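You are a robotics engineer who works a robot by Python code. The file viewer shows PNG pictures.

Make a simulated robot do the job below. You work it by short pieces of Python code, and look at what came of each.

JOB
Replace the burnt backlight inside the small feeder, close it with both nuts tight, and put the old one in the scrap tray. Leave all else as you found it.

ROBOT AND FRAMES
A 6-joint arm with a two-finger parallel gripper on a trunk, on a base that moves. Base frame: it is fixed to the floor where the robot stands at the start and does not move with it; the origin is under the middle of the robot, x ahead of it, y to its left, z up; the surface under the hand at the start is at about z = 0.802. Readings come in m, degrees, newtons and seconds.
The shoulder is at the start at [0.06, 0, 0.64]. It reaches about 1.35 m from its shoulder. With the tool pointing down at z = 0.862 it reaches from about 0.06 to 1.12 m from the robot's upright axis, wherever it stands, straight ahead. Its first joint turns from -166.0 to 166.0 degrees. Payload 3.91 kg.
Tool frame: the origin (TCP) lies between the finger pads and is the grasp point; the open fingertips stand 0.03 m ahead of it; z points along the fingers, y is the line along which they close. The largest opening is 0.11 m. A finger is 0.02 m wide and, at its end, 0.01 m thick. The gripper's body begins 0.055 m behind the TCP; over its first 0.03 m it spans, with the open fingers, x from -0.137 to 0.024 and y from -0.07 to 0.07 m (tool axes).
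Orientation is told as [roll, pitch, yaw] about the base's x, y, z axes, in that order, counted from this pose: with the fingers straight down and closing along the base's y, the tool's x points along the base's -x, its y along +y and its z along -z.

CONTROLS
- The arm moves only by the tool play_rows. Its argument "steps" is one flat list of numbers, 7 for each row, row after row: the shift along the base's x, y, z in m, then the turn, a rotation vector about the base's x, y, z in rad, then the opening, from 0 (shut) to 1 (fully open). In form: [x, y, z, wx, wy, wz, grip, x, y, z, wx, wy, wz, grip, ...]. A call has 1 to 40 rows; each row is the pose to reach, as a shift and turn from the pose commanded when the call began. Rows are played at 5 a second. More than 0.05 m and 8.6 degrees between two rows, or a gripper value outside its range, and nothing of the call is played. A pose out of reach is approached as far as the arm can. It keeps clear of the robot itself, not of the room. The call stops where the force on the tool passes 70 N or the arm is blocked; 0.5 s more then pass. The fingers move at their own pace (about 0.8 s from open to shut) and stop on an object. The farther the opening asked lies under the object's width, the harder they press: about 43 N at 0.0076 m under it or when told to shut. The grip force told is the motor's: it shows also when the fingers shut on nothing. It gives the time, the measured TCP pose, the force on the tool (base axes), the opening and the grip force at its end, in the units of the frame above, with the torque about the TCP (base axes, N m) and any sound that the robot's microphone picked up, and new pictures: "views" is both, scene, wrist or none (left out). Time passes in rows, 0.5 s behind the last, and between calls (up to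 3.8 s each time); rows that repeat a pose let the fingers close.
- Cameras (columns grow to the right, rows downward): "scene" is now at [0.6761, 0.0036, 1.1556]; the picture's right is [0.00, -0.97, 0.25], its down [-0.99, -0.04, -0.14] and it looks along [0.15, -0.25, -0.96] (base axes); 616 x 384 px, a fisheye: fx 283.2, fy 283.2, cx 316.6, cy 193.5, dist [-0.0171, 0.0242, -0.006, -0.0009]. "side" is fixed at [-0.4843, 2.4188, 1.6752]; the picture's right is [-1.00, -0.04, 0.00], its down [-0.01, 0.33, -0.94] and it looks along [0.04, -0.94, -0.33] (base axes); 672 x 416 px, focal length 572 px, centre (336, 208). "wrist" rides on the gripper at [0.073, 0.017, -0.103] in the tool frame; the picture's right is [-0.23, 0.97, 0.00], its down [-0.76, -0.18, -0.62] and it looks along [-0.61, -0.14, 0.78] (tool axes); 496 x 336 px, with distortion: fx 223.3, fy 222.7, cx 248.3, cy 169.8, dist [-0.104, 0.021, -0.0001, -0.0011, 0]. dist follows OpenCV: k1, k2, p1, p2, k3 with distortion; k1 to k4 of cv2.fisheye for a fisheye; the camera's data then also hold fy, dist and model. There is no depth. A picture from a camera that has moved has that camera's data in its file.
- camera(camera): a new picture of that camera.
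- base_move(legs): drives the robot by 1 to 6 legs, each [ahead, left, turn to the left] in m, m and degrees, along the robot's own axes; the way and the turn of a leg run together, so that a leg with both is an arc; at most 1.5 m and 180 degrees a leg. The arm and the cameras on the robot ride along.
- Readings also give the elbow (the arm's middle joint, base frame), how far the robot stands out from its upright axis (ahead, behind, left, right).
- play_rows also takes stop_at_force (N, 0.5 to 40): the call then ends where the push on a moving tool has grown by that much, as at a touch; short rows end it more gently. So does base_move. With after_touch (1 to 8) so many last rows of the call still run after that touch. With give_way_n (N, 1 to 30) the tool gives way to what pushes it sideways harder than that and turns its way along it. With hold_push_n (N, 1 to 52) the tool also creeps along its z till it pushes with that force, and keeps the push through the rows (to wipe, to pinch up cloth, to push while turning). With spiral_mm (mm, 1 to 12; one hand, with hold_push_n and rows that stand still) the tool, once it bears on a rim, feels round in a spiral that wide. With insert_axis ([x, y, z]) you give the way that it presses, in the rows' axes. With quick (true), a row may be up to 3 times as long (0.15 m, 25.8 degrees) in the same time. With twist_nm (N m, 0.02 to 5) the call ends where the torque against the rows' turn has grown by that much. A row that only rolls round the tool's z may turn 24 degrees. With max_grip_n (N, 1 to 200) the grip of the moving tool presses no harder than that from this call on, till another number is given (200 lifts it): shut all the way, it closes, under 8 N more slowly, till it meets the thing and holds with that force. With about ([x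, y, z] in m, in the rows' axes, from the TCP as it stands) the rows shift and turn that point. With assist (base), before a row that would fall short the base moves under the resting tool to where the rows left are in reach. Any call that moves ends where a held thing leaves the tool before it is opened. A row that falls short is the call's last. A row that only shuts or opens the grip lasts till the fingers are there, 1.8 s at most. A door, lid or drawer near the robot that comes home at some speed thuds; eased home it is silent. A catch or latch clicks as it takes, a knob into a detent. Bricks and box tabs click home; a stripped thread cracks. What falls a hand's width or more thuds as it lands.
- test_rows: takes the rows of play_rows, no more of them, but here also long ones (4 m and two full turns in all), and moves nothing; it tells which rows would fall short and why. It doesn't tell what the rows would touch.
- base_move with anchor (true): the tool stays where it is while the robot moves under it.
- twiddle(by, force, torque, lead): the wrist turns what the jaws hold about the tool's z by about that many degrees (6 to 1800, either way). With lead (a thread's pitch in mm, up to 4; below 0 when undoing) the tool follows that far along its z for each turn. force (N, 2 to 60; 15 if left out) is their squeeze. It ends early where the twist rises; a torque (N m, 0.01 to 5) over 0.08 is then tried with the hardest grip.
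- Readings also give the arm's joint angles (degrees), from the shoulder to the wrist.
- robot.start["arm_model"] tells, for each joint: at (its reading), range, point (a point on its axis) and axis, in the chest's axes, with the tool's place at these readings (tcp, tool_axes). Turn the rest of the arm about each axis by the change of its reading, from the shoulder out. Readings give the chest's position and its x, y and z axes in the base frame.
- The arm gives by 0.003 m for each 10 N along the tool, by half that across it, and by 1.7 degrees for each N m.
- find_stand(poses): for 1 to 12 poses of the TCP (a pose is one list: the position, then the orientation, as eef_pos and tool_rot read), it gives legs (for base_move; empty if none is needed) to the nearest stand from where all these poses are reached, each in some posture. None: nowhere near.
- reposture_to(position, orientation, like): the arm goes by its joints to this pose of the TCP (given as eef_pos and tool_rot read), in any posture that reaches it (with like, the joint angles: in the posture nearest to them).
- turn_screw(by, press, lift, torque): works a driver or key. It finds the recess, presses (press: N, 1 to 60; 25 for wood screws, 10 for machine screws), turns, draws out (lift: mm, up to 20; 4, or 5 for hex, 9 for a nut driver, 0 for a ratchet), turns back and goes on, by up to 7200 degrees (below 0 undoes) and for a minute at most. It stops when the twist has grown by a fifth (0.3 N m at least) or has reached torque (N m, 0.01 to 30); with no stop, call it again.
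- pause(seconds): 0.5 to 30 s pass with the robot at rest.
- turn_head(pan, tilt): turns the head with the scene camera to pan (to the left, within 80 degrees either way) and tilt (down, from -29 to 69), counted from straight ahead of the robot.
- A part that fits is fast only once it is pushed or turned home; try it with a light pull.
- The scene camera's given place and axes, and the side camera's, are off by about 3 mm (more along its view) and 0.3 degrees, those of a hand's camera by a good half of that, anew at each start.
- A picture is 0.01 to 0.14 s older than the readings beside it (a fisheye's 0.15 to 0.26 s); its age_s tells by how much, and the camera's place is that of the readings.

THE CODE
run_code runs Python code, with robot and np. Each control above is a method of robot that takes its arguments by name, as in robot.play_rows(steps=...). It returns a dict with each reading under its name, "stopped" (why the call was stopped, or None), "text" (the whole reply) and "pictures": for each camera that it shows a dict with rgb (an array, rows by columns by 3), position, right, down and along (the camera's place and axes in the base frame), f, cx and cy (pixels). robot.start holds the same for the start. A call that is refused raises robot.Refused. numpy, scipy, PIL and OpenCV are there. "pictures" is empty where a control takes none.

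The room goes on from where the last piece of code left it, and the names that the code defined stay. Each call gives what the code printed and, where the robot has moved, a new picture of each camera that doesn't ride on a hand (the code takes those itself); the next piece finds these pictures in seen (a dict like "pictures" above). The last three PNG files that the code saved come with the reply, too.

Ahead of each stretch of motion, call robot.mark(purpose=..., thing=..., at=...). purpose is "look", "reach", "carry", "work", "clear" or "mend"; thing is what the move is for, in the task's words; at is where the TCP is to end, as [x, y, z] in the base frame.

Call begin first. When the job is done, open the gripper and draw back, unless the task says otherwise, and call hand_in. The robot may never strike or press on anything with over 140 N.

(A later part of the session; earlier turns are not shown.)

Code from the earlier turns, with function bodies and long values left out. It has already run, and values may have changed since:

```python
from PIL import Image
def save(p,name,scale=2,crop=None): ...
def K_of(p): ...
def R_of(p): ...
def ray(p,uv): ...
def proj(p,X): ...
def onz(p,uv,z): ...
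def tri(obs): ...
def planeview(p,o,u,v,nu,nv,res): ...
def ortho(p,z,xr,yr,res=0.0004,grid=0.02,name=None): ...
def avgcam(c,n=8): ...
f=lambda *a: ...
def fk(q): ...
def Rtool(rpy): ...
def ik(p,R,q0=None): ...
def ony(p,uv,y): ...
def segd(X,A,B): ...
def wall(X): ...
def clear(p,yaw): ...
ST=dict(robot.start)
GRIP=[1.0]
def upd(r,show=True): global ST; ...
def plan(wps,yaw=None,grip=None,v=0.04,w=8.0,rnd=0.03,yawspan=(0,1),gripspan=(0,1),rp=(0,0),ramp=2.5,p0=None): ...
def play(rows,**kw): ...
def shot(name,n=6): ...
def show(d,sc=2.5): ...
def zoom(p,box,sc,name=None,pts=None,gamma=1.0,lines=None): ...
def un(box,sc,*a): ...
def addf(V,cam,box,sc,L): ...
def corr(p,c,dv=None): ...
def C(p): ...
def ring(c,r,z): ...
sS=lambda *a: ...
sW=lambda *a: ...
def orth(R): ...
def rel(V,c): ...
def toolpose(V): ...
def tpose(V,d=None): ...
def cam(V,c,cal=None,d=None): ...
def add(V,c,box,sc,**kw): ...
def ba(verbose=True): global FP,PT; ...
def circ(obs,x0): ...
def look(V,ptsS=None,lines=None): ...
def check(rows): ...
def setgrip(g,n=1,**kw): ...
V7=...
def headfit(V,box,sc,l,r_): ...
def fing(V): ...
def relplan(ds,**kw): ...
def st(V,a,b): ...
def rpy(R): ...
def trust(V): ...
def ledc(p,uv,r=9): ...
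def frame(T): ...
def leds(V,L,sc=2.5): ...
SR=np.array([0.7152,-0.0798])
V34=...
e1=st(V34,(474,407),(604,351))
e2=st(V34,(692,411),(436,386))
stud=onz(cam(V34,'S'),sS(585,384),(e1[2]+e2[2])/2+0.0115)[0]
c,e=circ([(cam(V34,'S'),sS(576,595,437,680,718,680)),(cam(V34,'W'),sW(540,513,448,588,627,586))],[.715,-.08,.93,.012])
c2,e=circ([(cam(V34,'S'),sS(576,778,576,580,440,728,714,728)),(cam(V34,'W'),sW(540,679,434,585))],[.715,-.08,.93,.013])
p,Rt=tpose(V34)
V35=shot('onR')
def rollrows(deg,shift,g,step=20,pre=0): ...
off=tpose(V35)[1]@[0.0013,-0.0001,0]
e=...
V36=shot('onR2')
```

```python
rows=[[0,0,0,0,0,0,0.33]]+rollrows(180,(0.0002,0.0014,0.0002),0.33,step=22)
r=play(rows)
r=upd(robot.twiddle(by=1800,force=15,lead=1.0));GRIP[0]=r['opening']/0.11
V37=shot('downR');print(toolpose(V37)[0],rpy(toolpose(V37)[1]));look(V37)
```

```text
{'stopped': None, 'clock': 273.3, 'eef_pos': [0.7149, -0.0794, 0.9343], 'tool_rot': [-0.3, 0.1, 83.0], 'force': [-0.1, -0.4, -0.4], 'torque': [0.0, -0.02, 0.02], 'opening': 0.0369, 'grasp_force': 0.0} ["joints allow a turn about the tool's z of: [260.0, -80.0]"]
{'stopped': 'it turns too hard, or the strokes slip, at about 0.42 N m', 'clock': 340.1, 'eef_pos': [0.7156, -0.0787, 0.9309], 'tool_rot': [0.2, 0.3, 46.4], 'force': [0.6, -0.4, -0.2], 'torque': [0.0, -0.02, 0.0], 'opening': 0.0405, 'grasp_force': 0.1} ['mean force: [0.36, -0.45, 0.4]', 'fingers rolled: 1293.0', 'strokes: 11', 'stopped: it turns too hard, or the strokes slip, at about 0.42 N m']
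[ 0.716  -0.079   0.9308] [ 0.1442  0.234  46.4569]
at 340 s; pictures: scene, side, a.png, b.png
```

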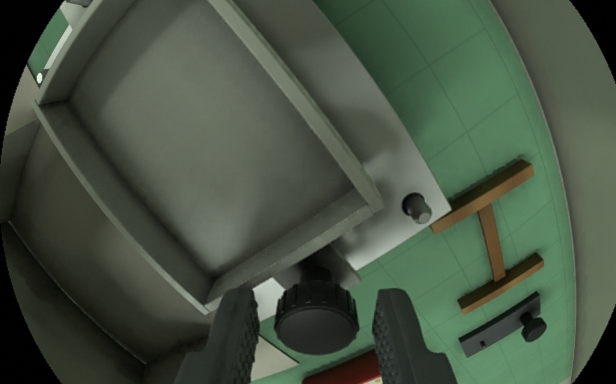

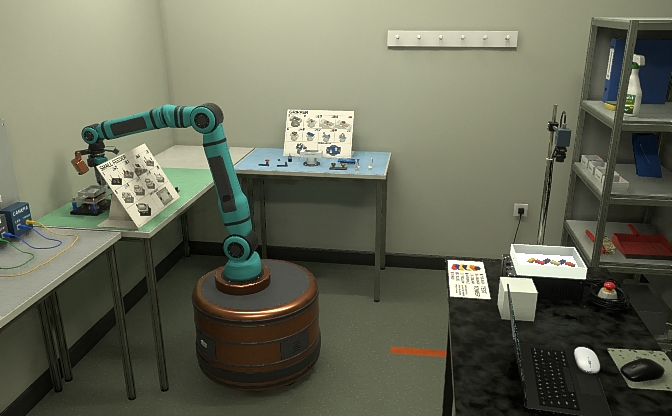

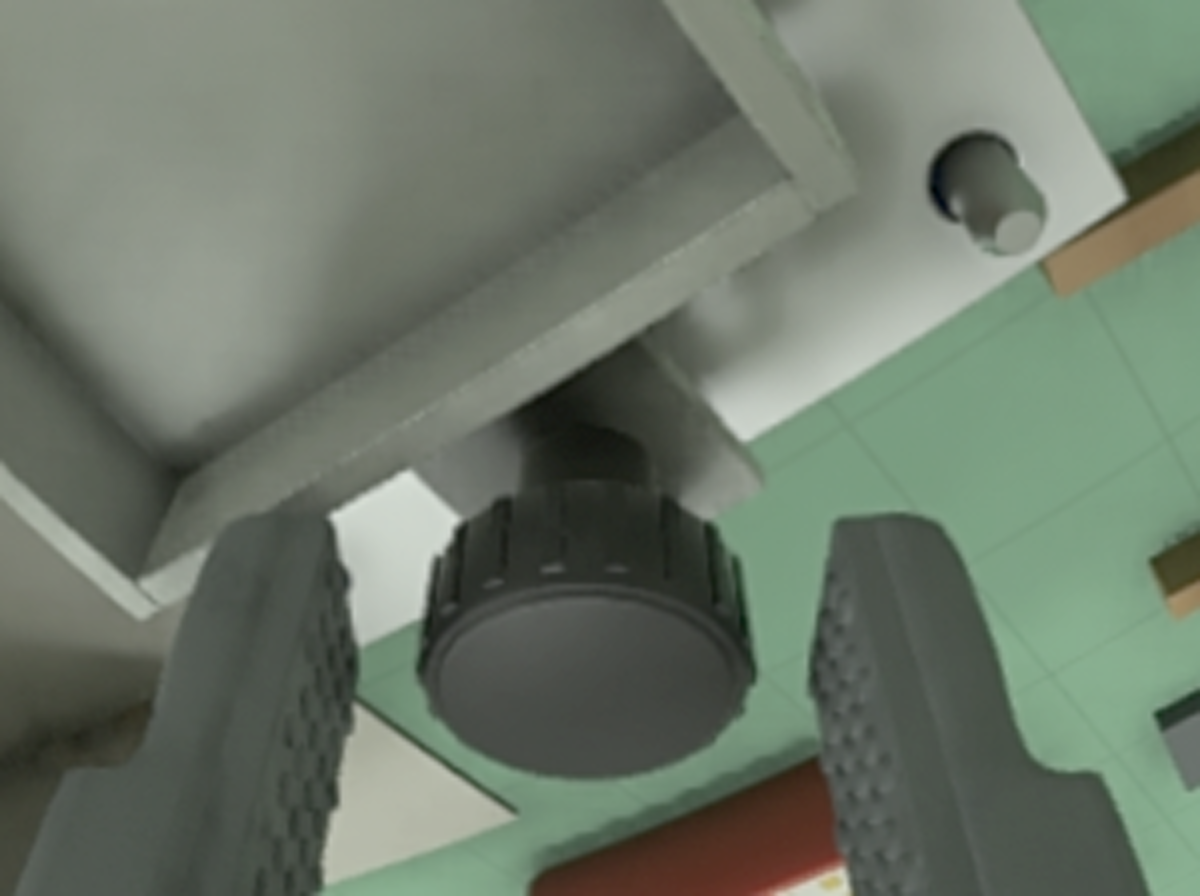

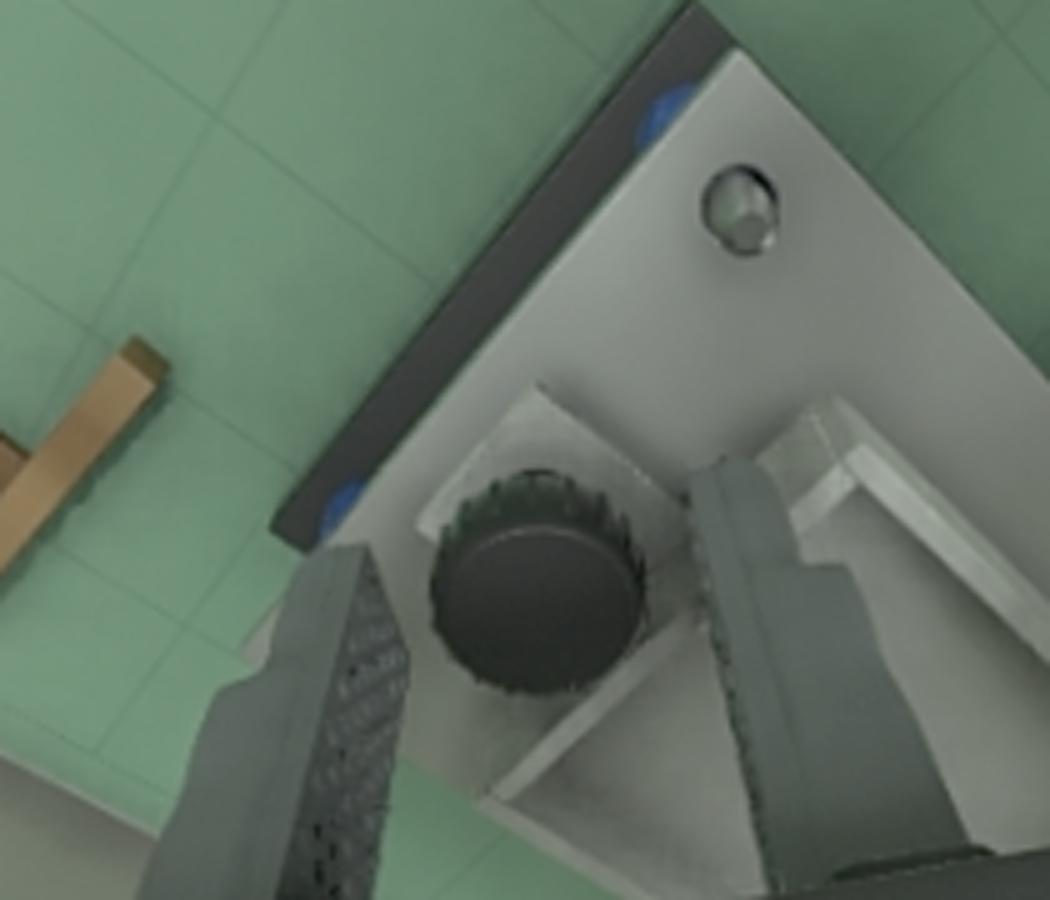

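```python
headfit(V37,(170,160),4,(328,519),(836,521))
c,e=circ([(cam(V37,'S'),sS(587,779,420,680,754,680,587,585)),(cam(V37,'W'),sW(432,600,645,600,540,693))],[.716,-.08,.91,.013]);rim=st(V37,(143,619),(481,797));rim2=st(V37,(138,578),(498,795));ear=st(V37,(762,486),(538,389));pp=st(V37,(1017,232),(750,229));print(c,e,'nut over rim',c[2]-rim[2],'over ear',c[2]-ear[2],PT['pFR'])
ear=st(V7,(612,210),(436,446));print(0.9108-ear[2])
```

```text
head [-0.0032 -0.0049] [-0.2  0.1  0.2 -0. ]
[ 0.7263 -0.0594  0.9304] [array([80.8, 22.6]), array([29.5,  6.3])]
[ 0.7268 -0.0575  0.9285] [array([77.8, 21.6]), array([28. ,  6.4])]
[ 0.7139 -0.0937  0.8701] [array([-25.1,   0.3]), array([-14.4,   5.2])]
[ 0.7161 -0.0825  0.8777] [array([-101.8,   58. ]), array([-46. ,  51.2])]
[ 0.7159 -0.0795  0.9108  0.0132] 0.58 nut over rim -0.01965318567228047 over ear 0.04064522611807819 [ 0.7647 -0.0903  0.8753]
[ 0.7124 -0.0923  0.8582] [array([16.8,  3.9]), array([ 9.9, -0.7])]
0.05262093114760613
at 340 s; pictures: none, as the robot has not moved
```

```python
rim=st(V37,(858,191),(481,797));rim2=st(V37,(138,578),(856,474));ear=st(V37,(762,486),(418,529));print('nut over rim',c[2]-rim[2],c[2]-rim2[2],'over ear',c[2]-ear[2])
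ear=st(V7,(722,398),(436,446));print('start: over ear',0.9108-ear[2])
```

```text
[ 0.7566 -0.0644  0.8983] [array([-2.3, -0.2]), array([-0.8,  0.3])]
[ 0.6828 -0.0518  0.8979] [array([-0.1, -0. ]), array([-0., -0.])]
[ 0.728  -0.0925  0.883 ] [array([0.4, 0.1]), array([ 0.2, -0.1])]
nut over rim 0.012509639213158619 0.012910823438544883 over ear 0.027778392067403512
[ 0.7014 -0.0897  0.8821] [array([0.4, 0.1]), array([ 0.2, -0.1])]
start: over ear 0.028672919165012578
at 340 s; pictures: none, as the robot has not moved
```

```python
rows=[[0,0,0,0,0,0,0]]+[[0,0,0,0,0,-np.radians(1.2*i),0] for i in range(1,26)]
r=play(rows,max_grip_n=25,twist_nm=0.5);print(r['text'])
V38=shot('tightR');V38['d']=V37['d'].copy();look(V38)
```

```text
{'stopped': None, 'clock': 349.3, 'eef_pos': [0.7156, -0.0787, 0.9309], 'tool_rot': [0.3, 0.0, 17.0], 'force': [-1.0, 2.1, 0.5], 'torque': [-0.11, 0.02, 0.23], 'opening': 0.0256, 'grasp_force': 23.8} ["joints allow a turn about the tool's z of: [190.0, -150.0]"]
clock: 349.3
eef_pos: [0.7156, -0.0787, 0.9309]
tool_rot: [0.3, 0.0, 17.0]
force: [-1.0, 2.1, 0.5]
torque: [-0.11, 0.02, 0.23]
opening: 0.0256
grasp_force: 23.8
joint angles: [7.0, 6.6, 0.0, 97.1, 0.2, 76.1, -24.0]
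elbow: [0.1742, -0.0136, 1.2226]
joints allow a turn about the tool's z of: [190.0, -150.0]
robot x, y, heading: [-0.0002, -0.0019, 0.1]
stands out: [0.835, 0.305, 0.305, 0.305]
chest position: [0.0622, 0.0, 0.6393]
chest axes: [[1.0, 0.0001, -0.0035], [-0.0001, 1.0, 0.0001], [0.0035, -0.0001, 1.0]]
head pan, tilt: [0.0, 22.1]
at 349 s; pictures: scene, side, a.png, b.png
```

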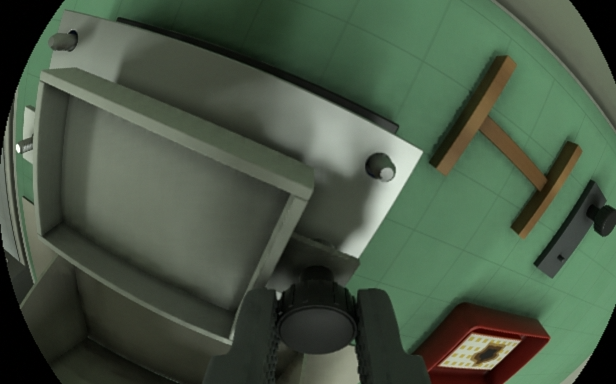

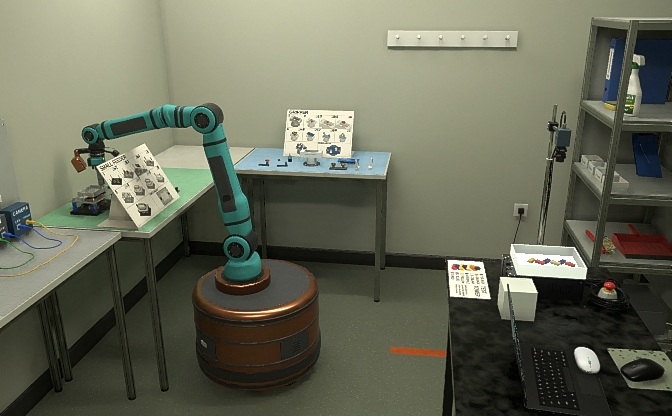

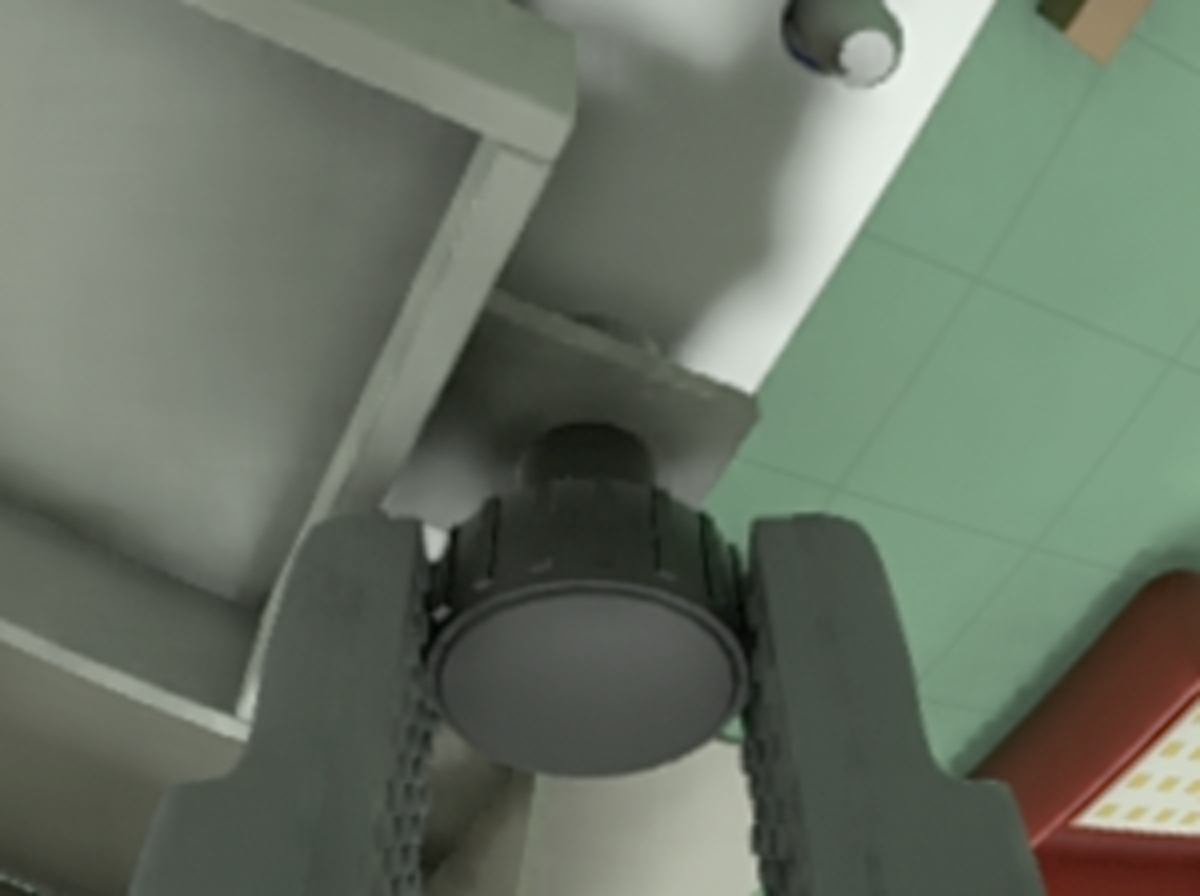

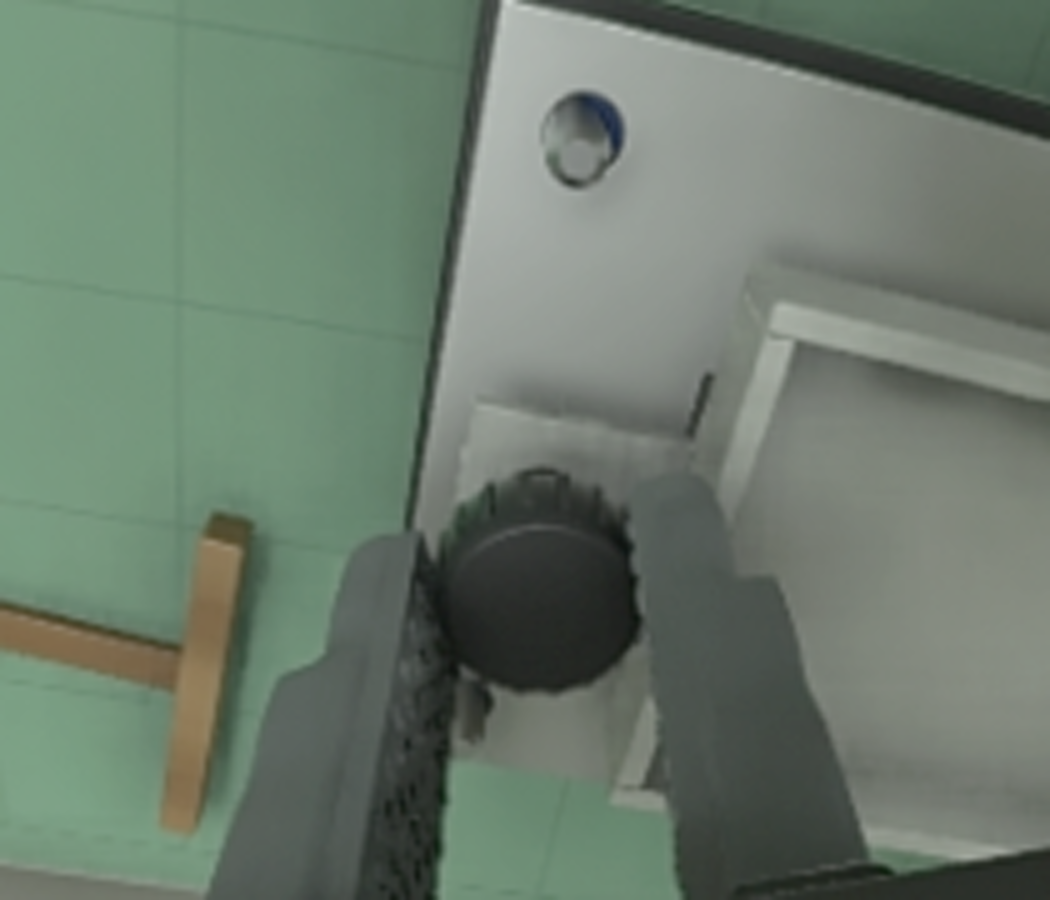

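```python
rows=[[0,0,0,0,0,0,0]]+[[0,0,0,0,0,-np.radians(2.3*i),0] for i in range(1,6)]
r=play(rows,max_grip_n=200,twist_nm=0.4)
V39=shot('tightR2');V39['d']=V37['d'].copy()
Image.fromarray(np.hstack([zoom(V['S'],(265,260,370,360),5,None,gamma=0.5) for V in (V37,V38,V39)])).save('a.png')
```

```text
{'stopped': None, 'clock': 351.6, 'eef_pos': [0.7154, -0.0788, 0.9309], 'tool_rot': [0.1, 0.1, 5.8], 'force': [1.4, -2.4, 0.6], 'torque': [-0.01, -0.02, 0.47], 'opening': 0.0257, 'grasp_force': 42.1} ["joints allow a turn about the tool's z of: [180.0, -160.0]"]
at 352 s; pictures: scene, side, a.png
```

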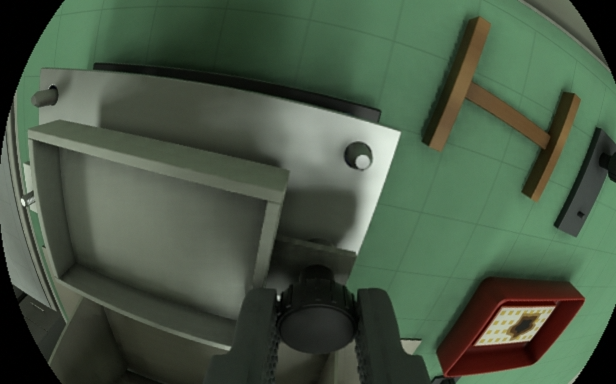

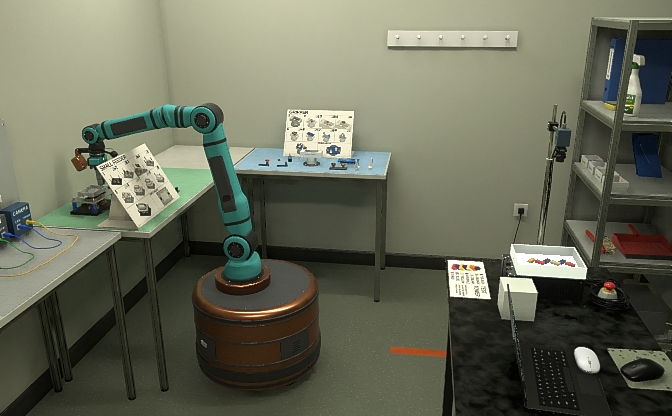

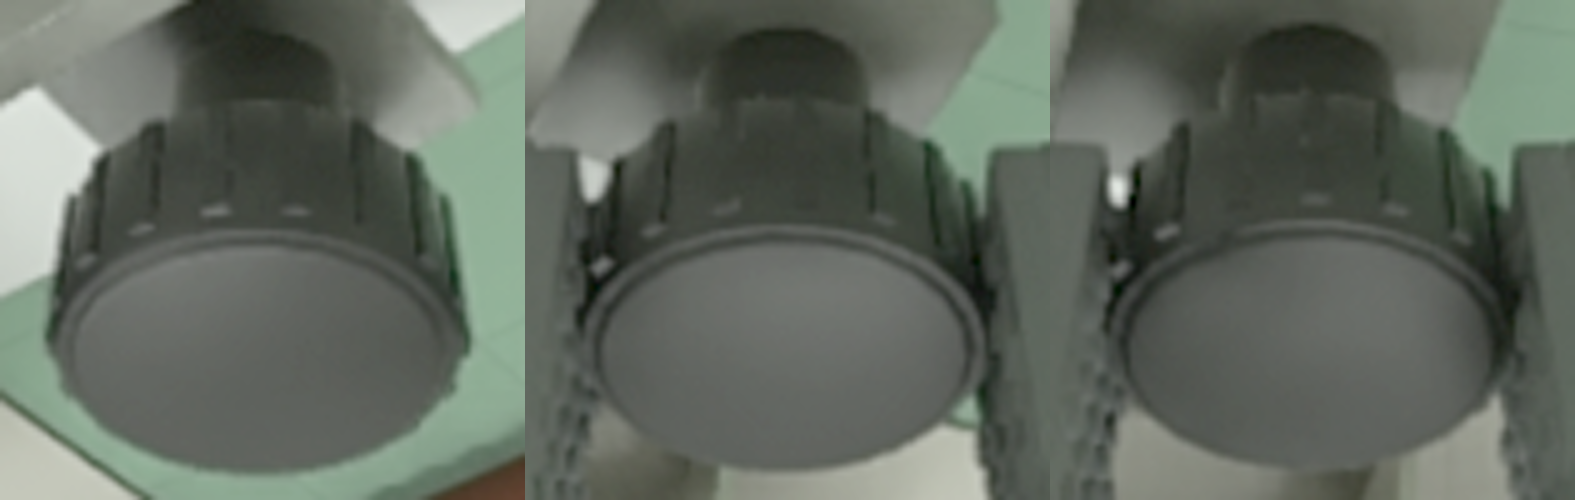

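```python
robot.mark(purpose='clear',thing='right nut',at=[*SR,0.965])
setgrip(0.37);V40=shot('freeR');trust(V40);p=np.array(ST['eef_pos']);PF=np.array([0.7838,-0.3315])
rows=plan([(p[0],p[1],0.975),(0.735,-0.23,0.96),(*PF,0.925),(*PF,0.879)],yaw=85,rnd=0.035,yawspan=(0.05,0.72),v=0.035,w=8.4,ramp=3)
if check(rows)>0.008:
    robot.mark(purpose='reach',thing='left nut',at=[*PF,0.8586])
    r=play(rows);V41=shot('pickF');look(V41,fing(V41))
```

```text
{'stopped': None, 'clock': 352.1, 'eef_pos': [0.7157, -0.0787, 0.9316], 'tool_rot': [0.1, 0.1, 4.9], 'force': [0.8, 0.4, 0.6], 'torque': [-0.01, -0.01, -0.01], 'opening': 0.0404, 'grasp_force': 0.1} ['mean force: [0.39, -0.43, -0.51]', "joints allow a turn about the tool's z of: [180.0, -160.0]"]
rows 16 wall, hand-sheet, forearm-sheet [0.0147 0.067  0.0445] q6 -110.0
{'stopped': None, 'clock': 356.5, 'eef_pos': [0.7829, -0.3311, 0.8789], 'tool_rot': [0.0, -0.2, 85.0], 'force': [0.3, -0.1, 0.1], 'torque': [-0.01, -0.01, 0.03], 'opening': 0.0404, 'grasp_force': 0.0} ["joints allow a turn about the tool's z of: [280.0, -60.0]"]
at 357 s; pictures: scene, side, a.png, b.png
```

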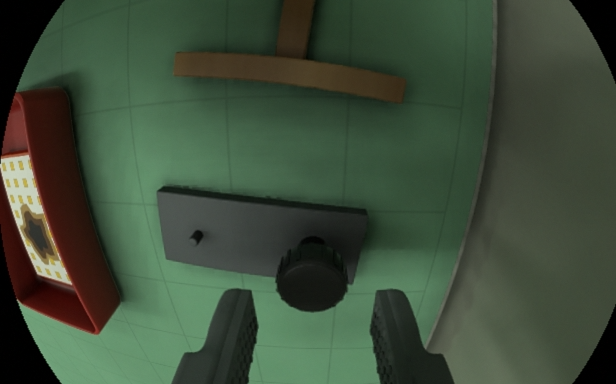

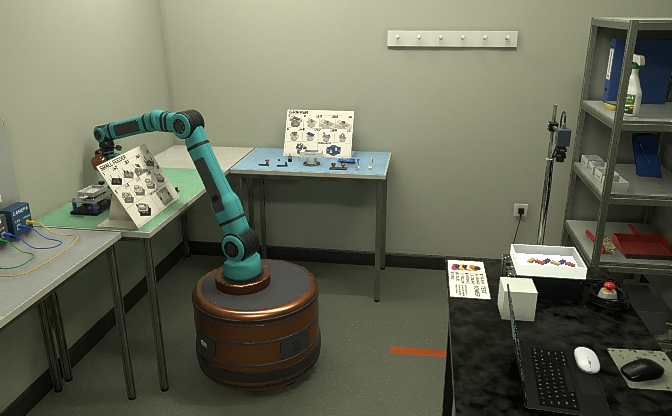

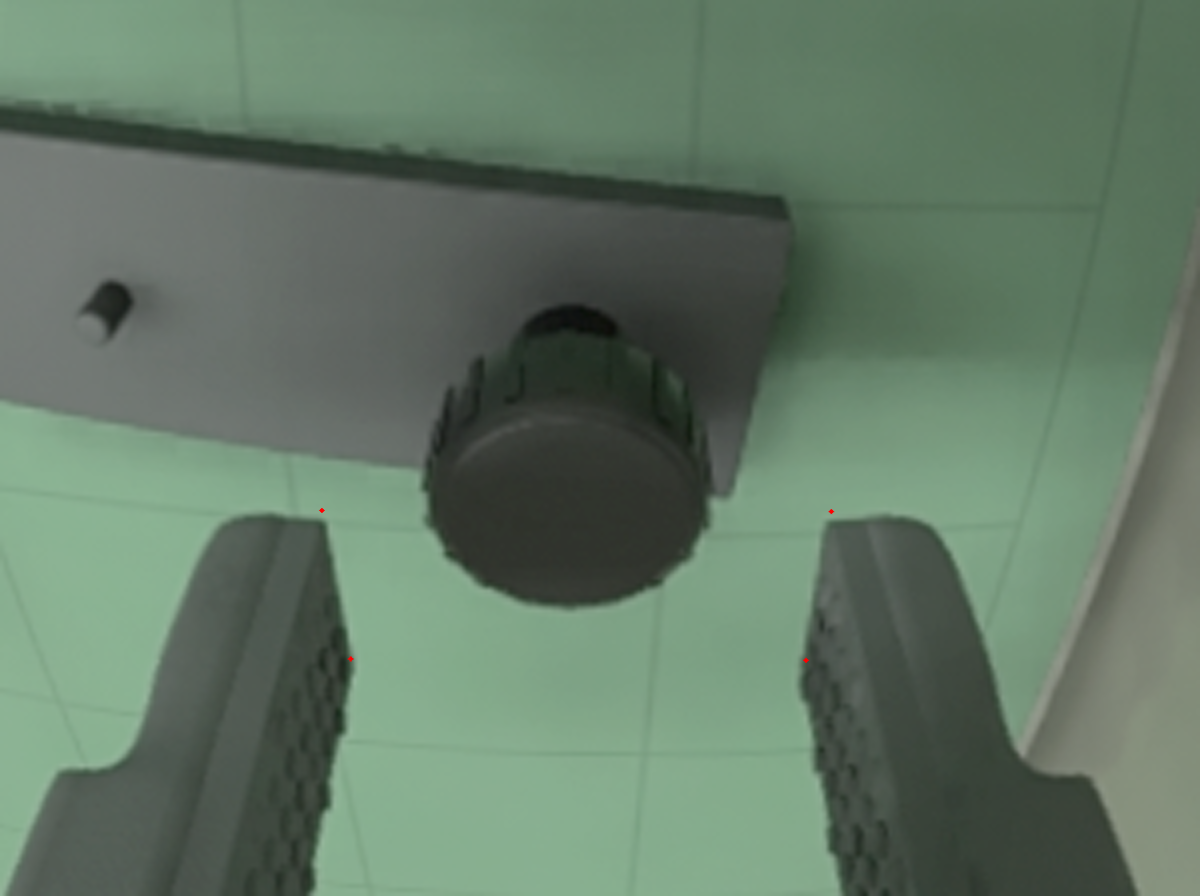

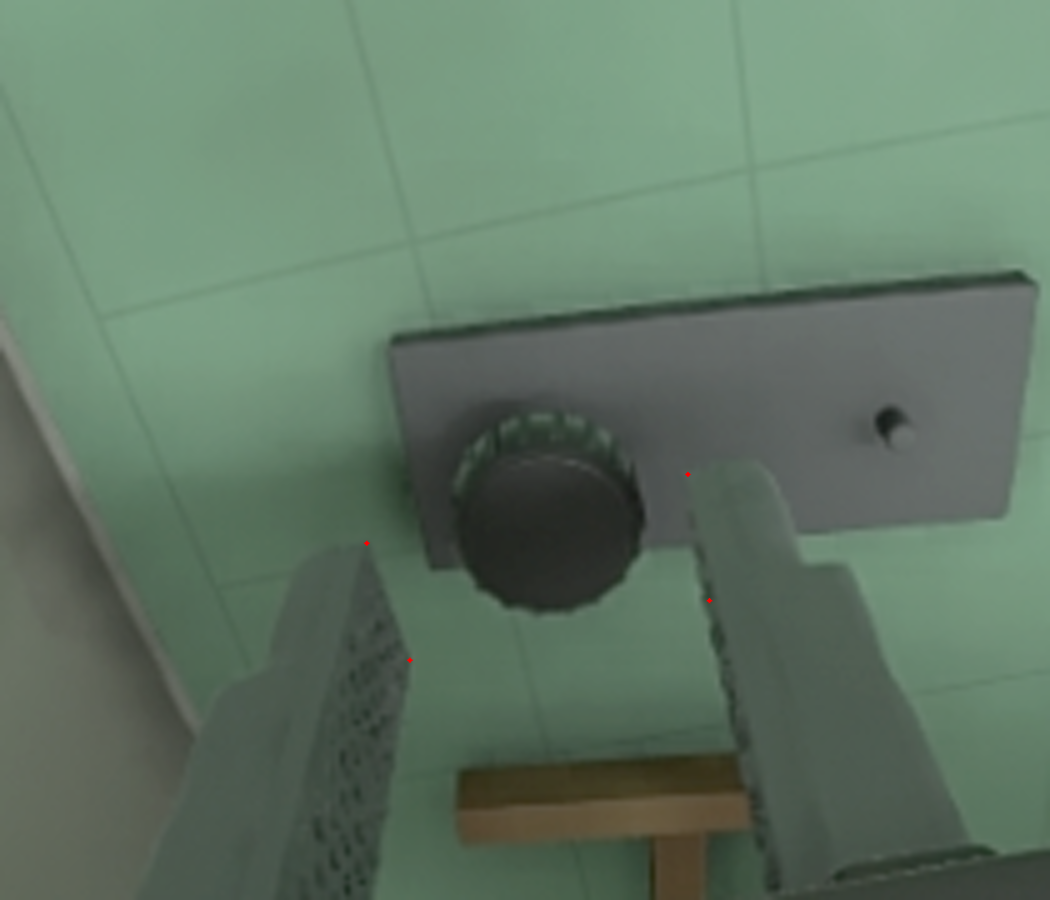

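```python
headfit(V41,(170,160),4,(324,522),(827,522))
c,e=circ([(cam(V41,'S'),sS(568,605,426,505,709,505,568,402)),(cam(V41,'W'),sW(456,525,644,522,550,611))],[.783,-.331,.836,.013]);p,Rt=tpose(V41);print(c,e,p)
assert np.linalg.norm(c[:2]-PF)<0.003 and abs(c[2]-0.8365)<0.002
trust(V41)
rows=plan([c[:3]+[0,0,0.0215]],v=0.012)
rows=np.vstack([rows,np.r_[rows[-1,:6],0]])
r=play(rows,max_grip_n=20);V42=shot('gripF')
assert 0.024<r['opening']<0.028
SL=np.array([0.7352,0.0678]);robot.mark(purpose='carry',thing='left nut',at=[*SL,0.937])
trust(V42);p=np.array(ST['eef_pos'])
rows=plan([(p[0],p[1],0.93),(0.76,-0.17,0.99),(*SL,0.99),(*SL,0.958)],yaw=83,rnd=0.035,v=0.038,yawspan=(0.15,0.85),ramp=4)
if check(rows)>0.008:
    r=play(rows,max_grip_n=20);V43=shot('overL');look(V43,np.r_[fing(V43),[[*SL,.8935]]])
```

```text
head [ 0.0004 -0.006 ] [-0.7 -0.1  0.7  0.2]
[ 0.783  -0.33    0.8369  0.0133] 0.38 [ 0.784  -0.3309  0.8791]
{'stopped': None, 'clock': 358.8, 'eef_pos': [0.781, -0.3301, 0.858], 'tool_rot': [0.1, -0.3, 85.0], 'force': [-0.5, -0.8, 1.5], 'torque': [-0.03, 0.05, 0.02], 'opening': 0.0258, 'grasp_force': 16.7} ["joints allow a turn about the tool's z of: [280.0, -60.0]"]
rows 18 wall, hand-sheet, forearm-sheet [0.0158 0.1048 0.0365] q6 -77.0
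{'stopped': None, 'clock': 363.7, 'eef_pos': [0.7352, 0.0659, 0.9587], 'tool_rot': [-0.2, -0.1, 83.1], 'force': [0.0, -0.3, 0.1], 'torque': [-0.03, 0.03, 0.0], 'opening': 0.0258, 'grasp_force': 16.8} ["joints allow a turn about the tool's z of: [250.0, -90.0]"]
at 364 s; pictures: scene, side, a.png, b.png
```

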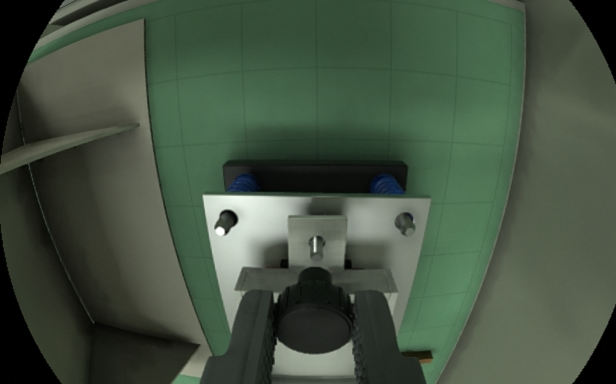

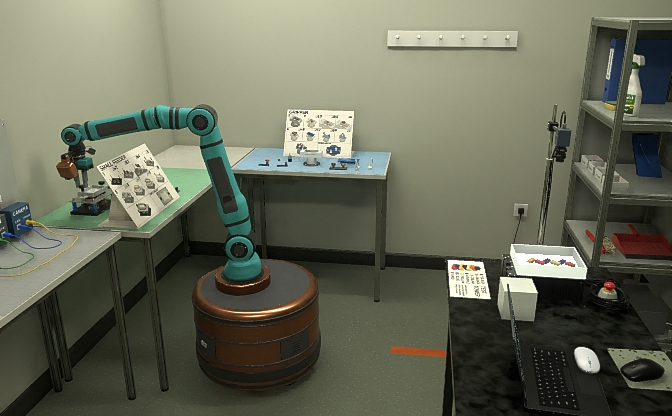

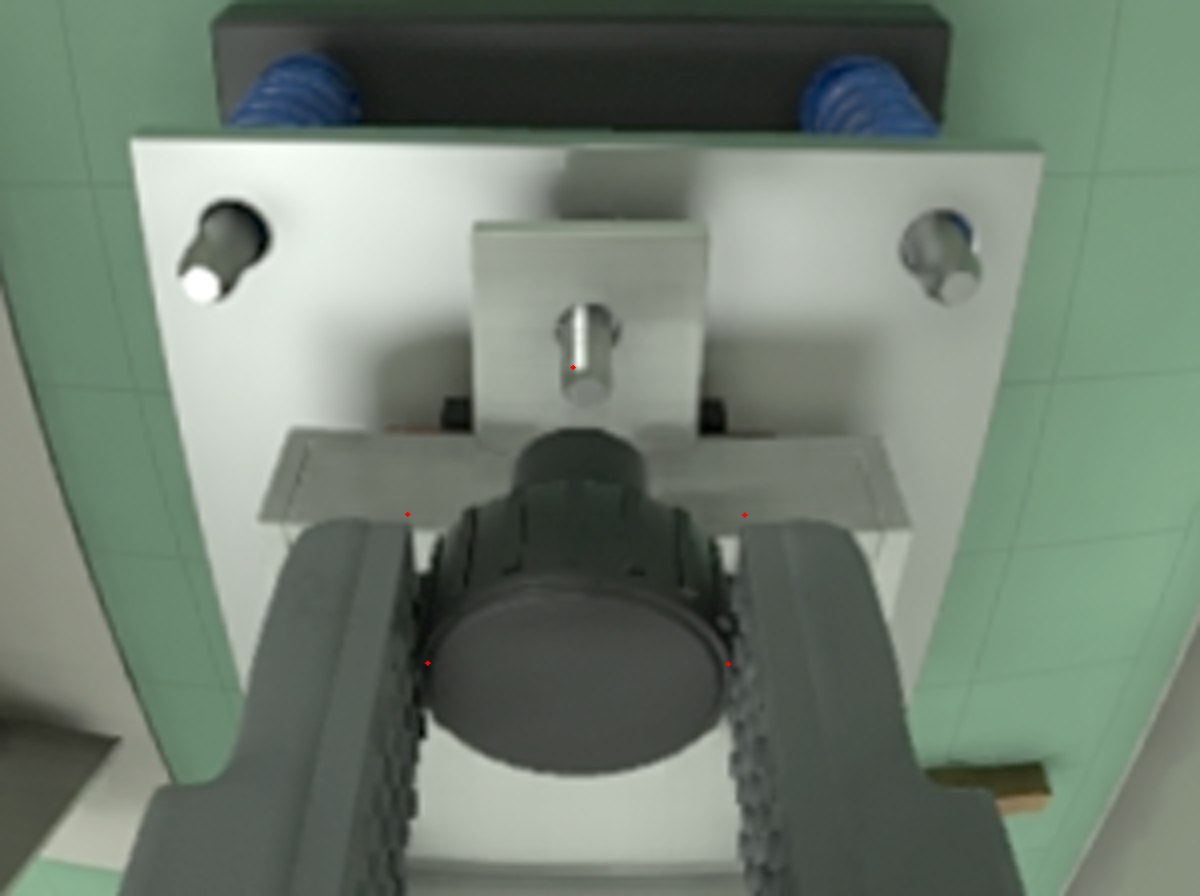

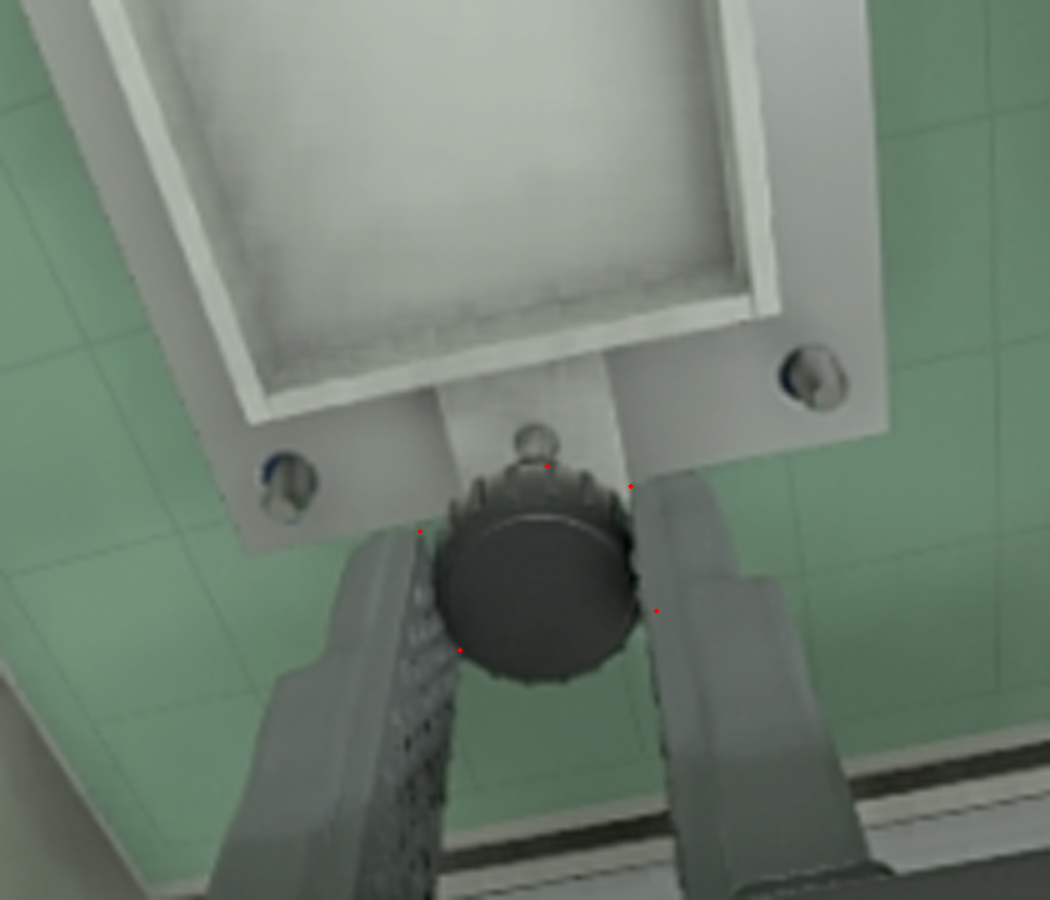

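```python
headfit(V43,(170,160),4,(408,526),(742,526))
hole=st(V43,(588,329),(537,444));rim=st(V43,(260,520),(779,312));rim2=st(V43,(912,528),(251,425))
stud=onz(cam(V43,'S'),sS(586,391),hole[2]+0.0118)[0]
c,e=circ([(cam(V43,'S'),sS(576,592,436,678,718,678)),(cam(V43,'W'),sW(540,516,448,590,627,588))],[.735,.067,.93,.012]);print(c,e)
p,Rt=tpose(V43);NT=(c[:3]-p)@Rt;print(p,rpy(Rt),'nut top in tool',NT,'stud',stud)
d=(0.6*stud+0.4*hole)[:2]-c[:2];print(d);assert np.linalg.norm(d)<0.003
r=play(relplan([(*d,-0.007),(*d,-0.026)],v=0.0035,rnd=0.002),stop_at_force=3,max_grip_n=20)
V44=shot('onL');V44['d']=V43['d'].copy();print(toolpose(V44)[0],rpy(toolpose(V44)[1]));look(V44)
```

```text
head [ 0.0004 -0.006 ] [-0.3 -0.1  0.3  0.1]
[0.737  0.0678 0.8833] [array([-0.1, -0. ]), array([-0.,  0.])]
[0.6954 0.0544 0.899 ] [array([-0.4, -0. ]), array([-0.3, -0. ])]
[0.7735 0.0435 0.8994] [array([0.5, 0.1]), array([ 0.3, -0.1])]
[0.7358 0.0659 0.9374 0.0114] 0.12
[0.7357 0.0669 0.9586] [-0.1985 -0.0232 83.0202] nut top in tool [ 0.001  -0.0002  0.0212] stud [0.7367 0.0669 0.8951]
[0.001  0.0014]
{'stopped': "stopped in row 8: the force on the tool changed by as much as was asked; the commanded pose now lies on the row's line, as far along as the tool got", 'clock': 365.8, 'eef_pos': [0.7363, 0.0676, 0.9419], 'tool_rot': [-0.2, -0.1, 83.1], 'force': [-0.3, -0.1, 0.1], 'torque': [0.0, 0.0, 0.02], 'opening': 0.0258, 'grasp_force': 16.7} ["joints allow a turn about the tool's z of: [250.0, -90.0]", "stopped in row 8: the force on the tool changed by as much as was asked; the commanded pose now lies on the row's line, as far along as the tool got"]
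[0.737  0.0684 0.9428] [-0.2497 -0.0085 83.0563]
at 366 s; pictures: scene, side, a.png, b.png
```

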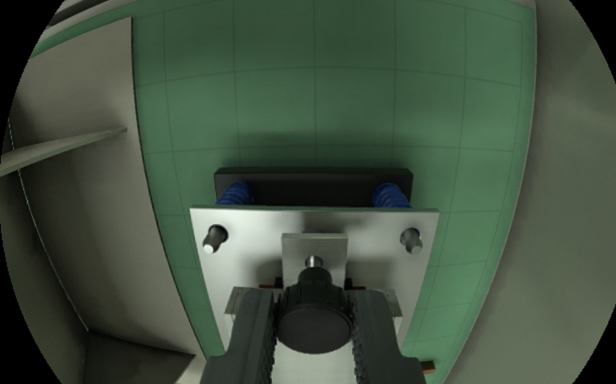

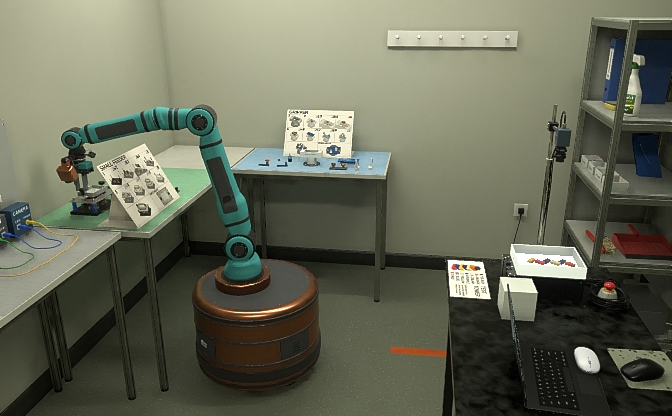

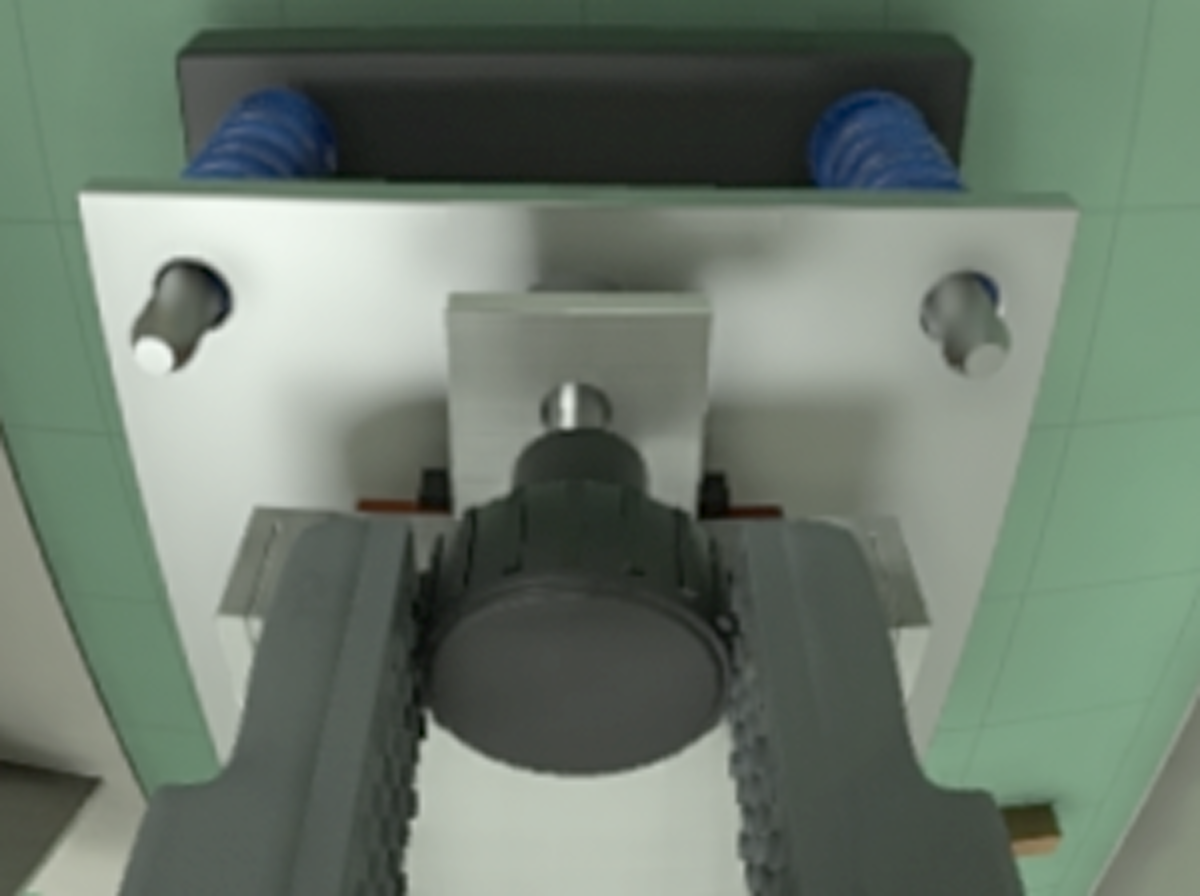

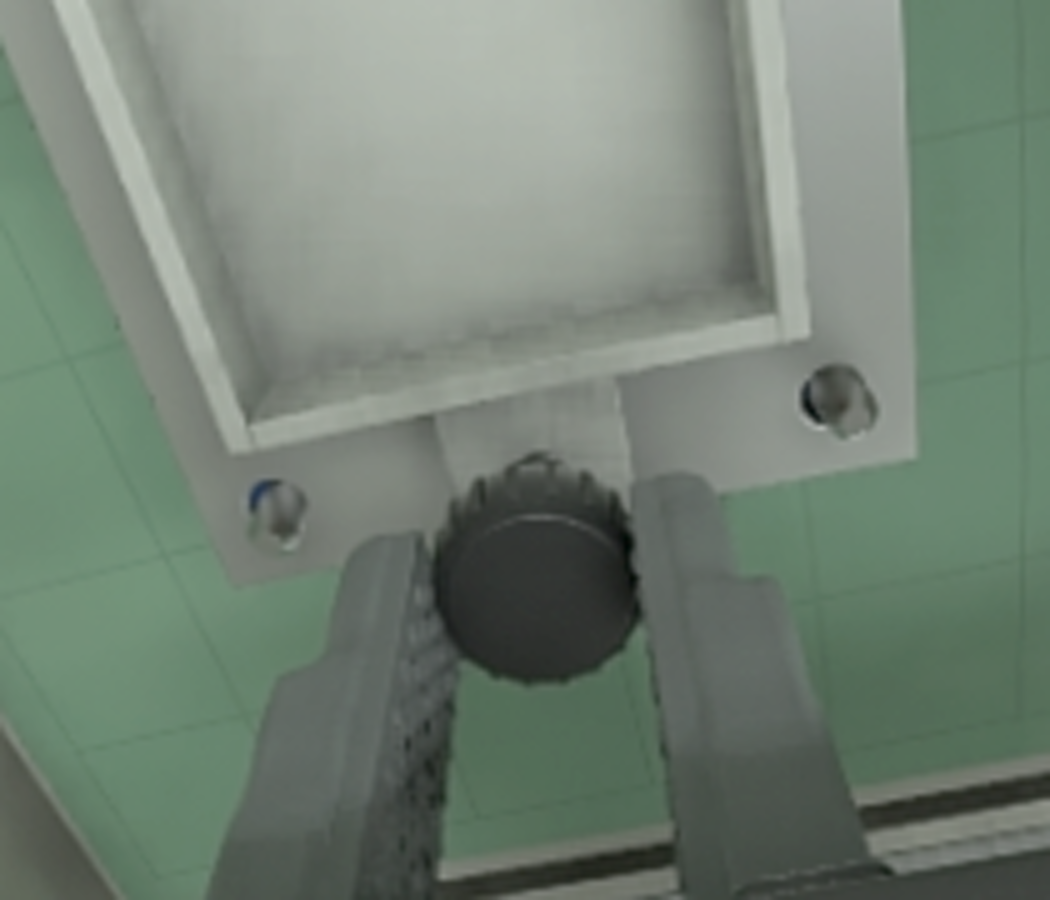

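```python
r1=st(V44,(219,613),(809,336));r2=st(V44,(930,625),(232,455));p,Rt=tpose(V44)
stud2=stud+(r1+r2-rim-rim2)/2;hole2=hole+(r1+r2-rim-rim2)/2
col=onz(cam(V44,'S'),sS(581,427,514,475,648,475),p[2]-0.0212-0.028)
print('stud',stud2,'hole',hole2,'nut top',p+Rt@NT,'collar',col,p)
print(onz(cam(V44,'S'),sS(576,409,572,409),hole2[2]))
# same for the right nut, which went in
r1=st(V35,(130,372),(835,605));r0=st(V34,(208,236),(803,541));p5,R5=tpose(V35);print('R: stud',np.array([0.7156,-0.0786,0.8932])+r1-r0,'nut',p5+R5@[0.0013,-0.0002,0.0213])
Image.fromarray(np.hstack([zoom(V43['S'],(290,225,340,290),12,None,gamma=0.7),zoom(V44['S'],(290,225,340,290),12,None,gamma=0.7)])).save('a.png')
```

```text
[0.6952 0.0549 0.8983] [array([-0.5, -0. ]), array([-0.3, -0. ])]
[0.7735 0.0437 0.8986] [array([0.4, 0.1]), array([ 0.3, -0.1])]
stud [0.7366 0.0672 0.8944] hole [0.7369 0.0682 0.8826] nut top [0.7371 0.0674 0.9215] collar [[0.7382 0.074  0.8936]
 [0.7307 0.0687 0.8936]
 [0.7442 0.067  0.8936]] [0.737  0.0684 0.9428]
[[0.7369 0.0684 0.8826]
 [0.7365 0.0685 0.8826]]
[ 0.6795 -0.0543  0.8992] [array([-0., -0.]), array([-0., -0.])]
[ 0.6791 -0.0533  0.8975] [array([-0.1, -0. ]), array([-0.1, -0. ])]
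R: stud [ 0.7159 -0.0795  0.8949] nut [ 0.716  -0.0792  0.915 ]
at 366 s; pictures: a.png
```

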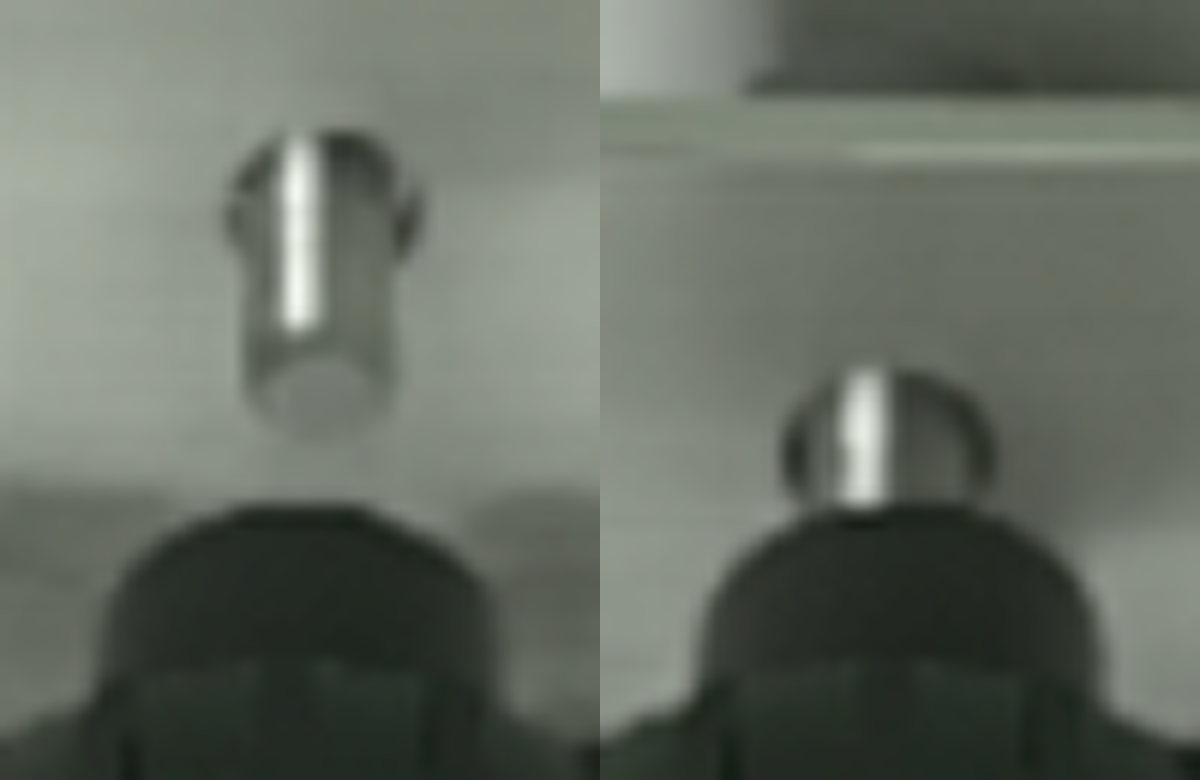

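```python
r=play(relplan([(-0.0007,0.0002,-0.0005),(-0.0007,0.0002,-0.0085)],v=0.002,rnd=0.0003),stop_at_force=6,max_grip_n=20)
V45=shot('onL2');V45['d']=V43['d'].copy();print(toolpose(V45)[0],rpy(toolpose(V45)[1]));look(V45)
```

```text
{'stopped': None, 'clock': 367.3, 'eef_pos': [0.7348, 0.0686, 0.937], 'tool_rot': [-0.1, 0.1, 83.0], 'force': [0.2, -0.1, 1.4], 'torque': [0.02, 0.14, 0.02], 'opening': 0.0258, 'grasp_force': 17.0} ["joints allow a turn about the tool's z of: [250.0, -90.0]"]
[0.7361 0.0692 0.9367] [-0.0184  0.0491 83.0047]
at 367 s; pictures: scene, side, a.png, b.png
```

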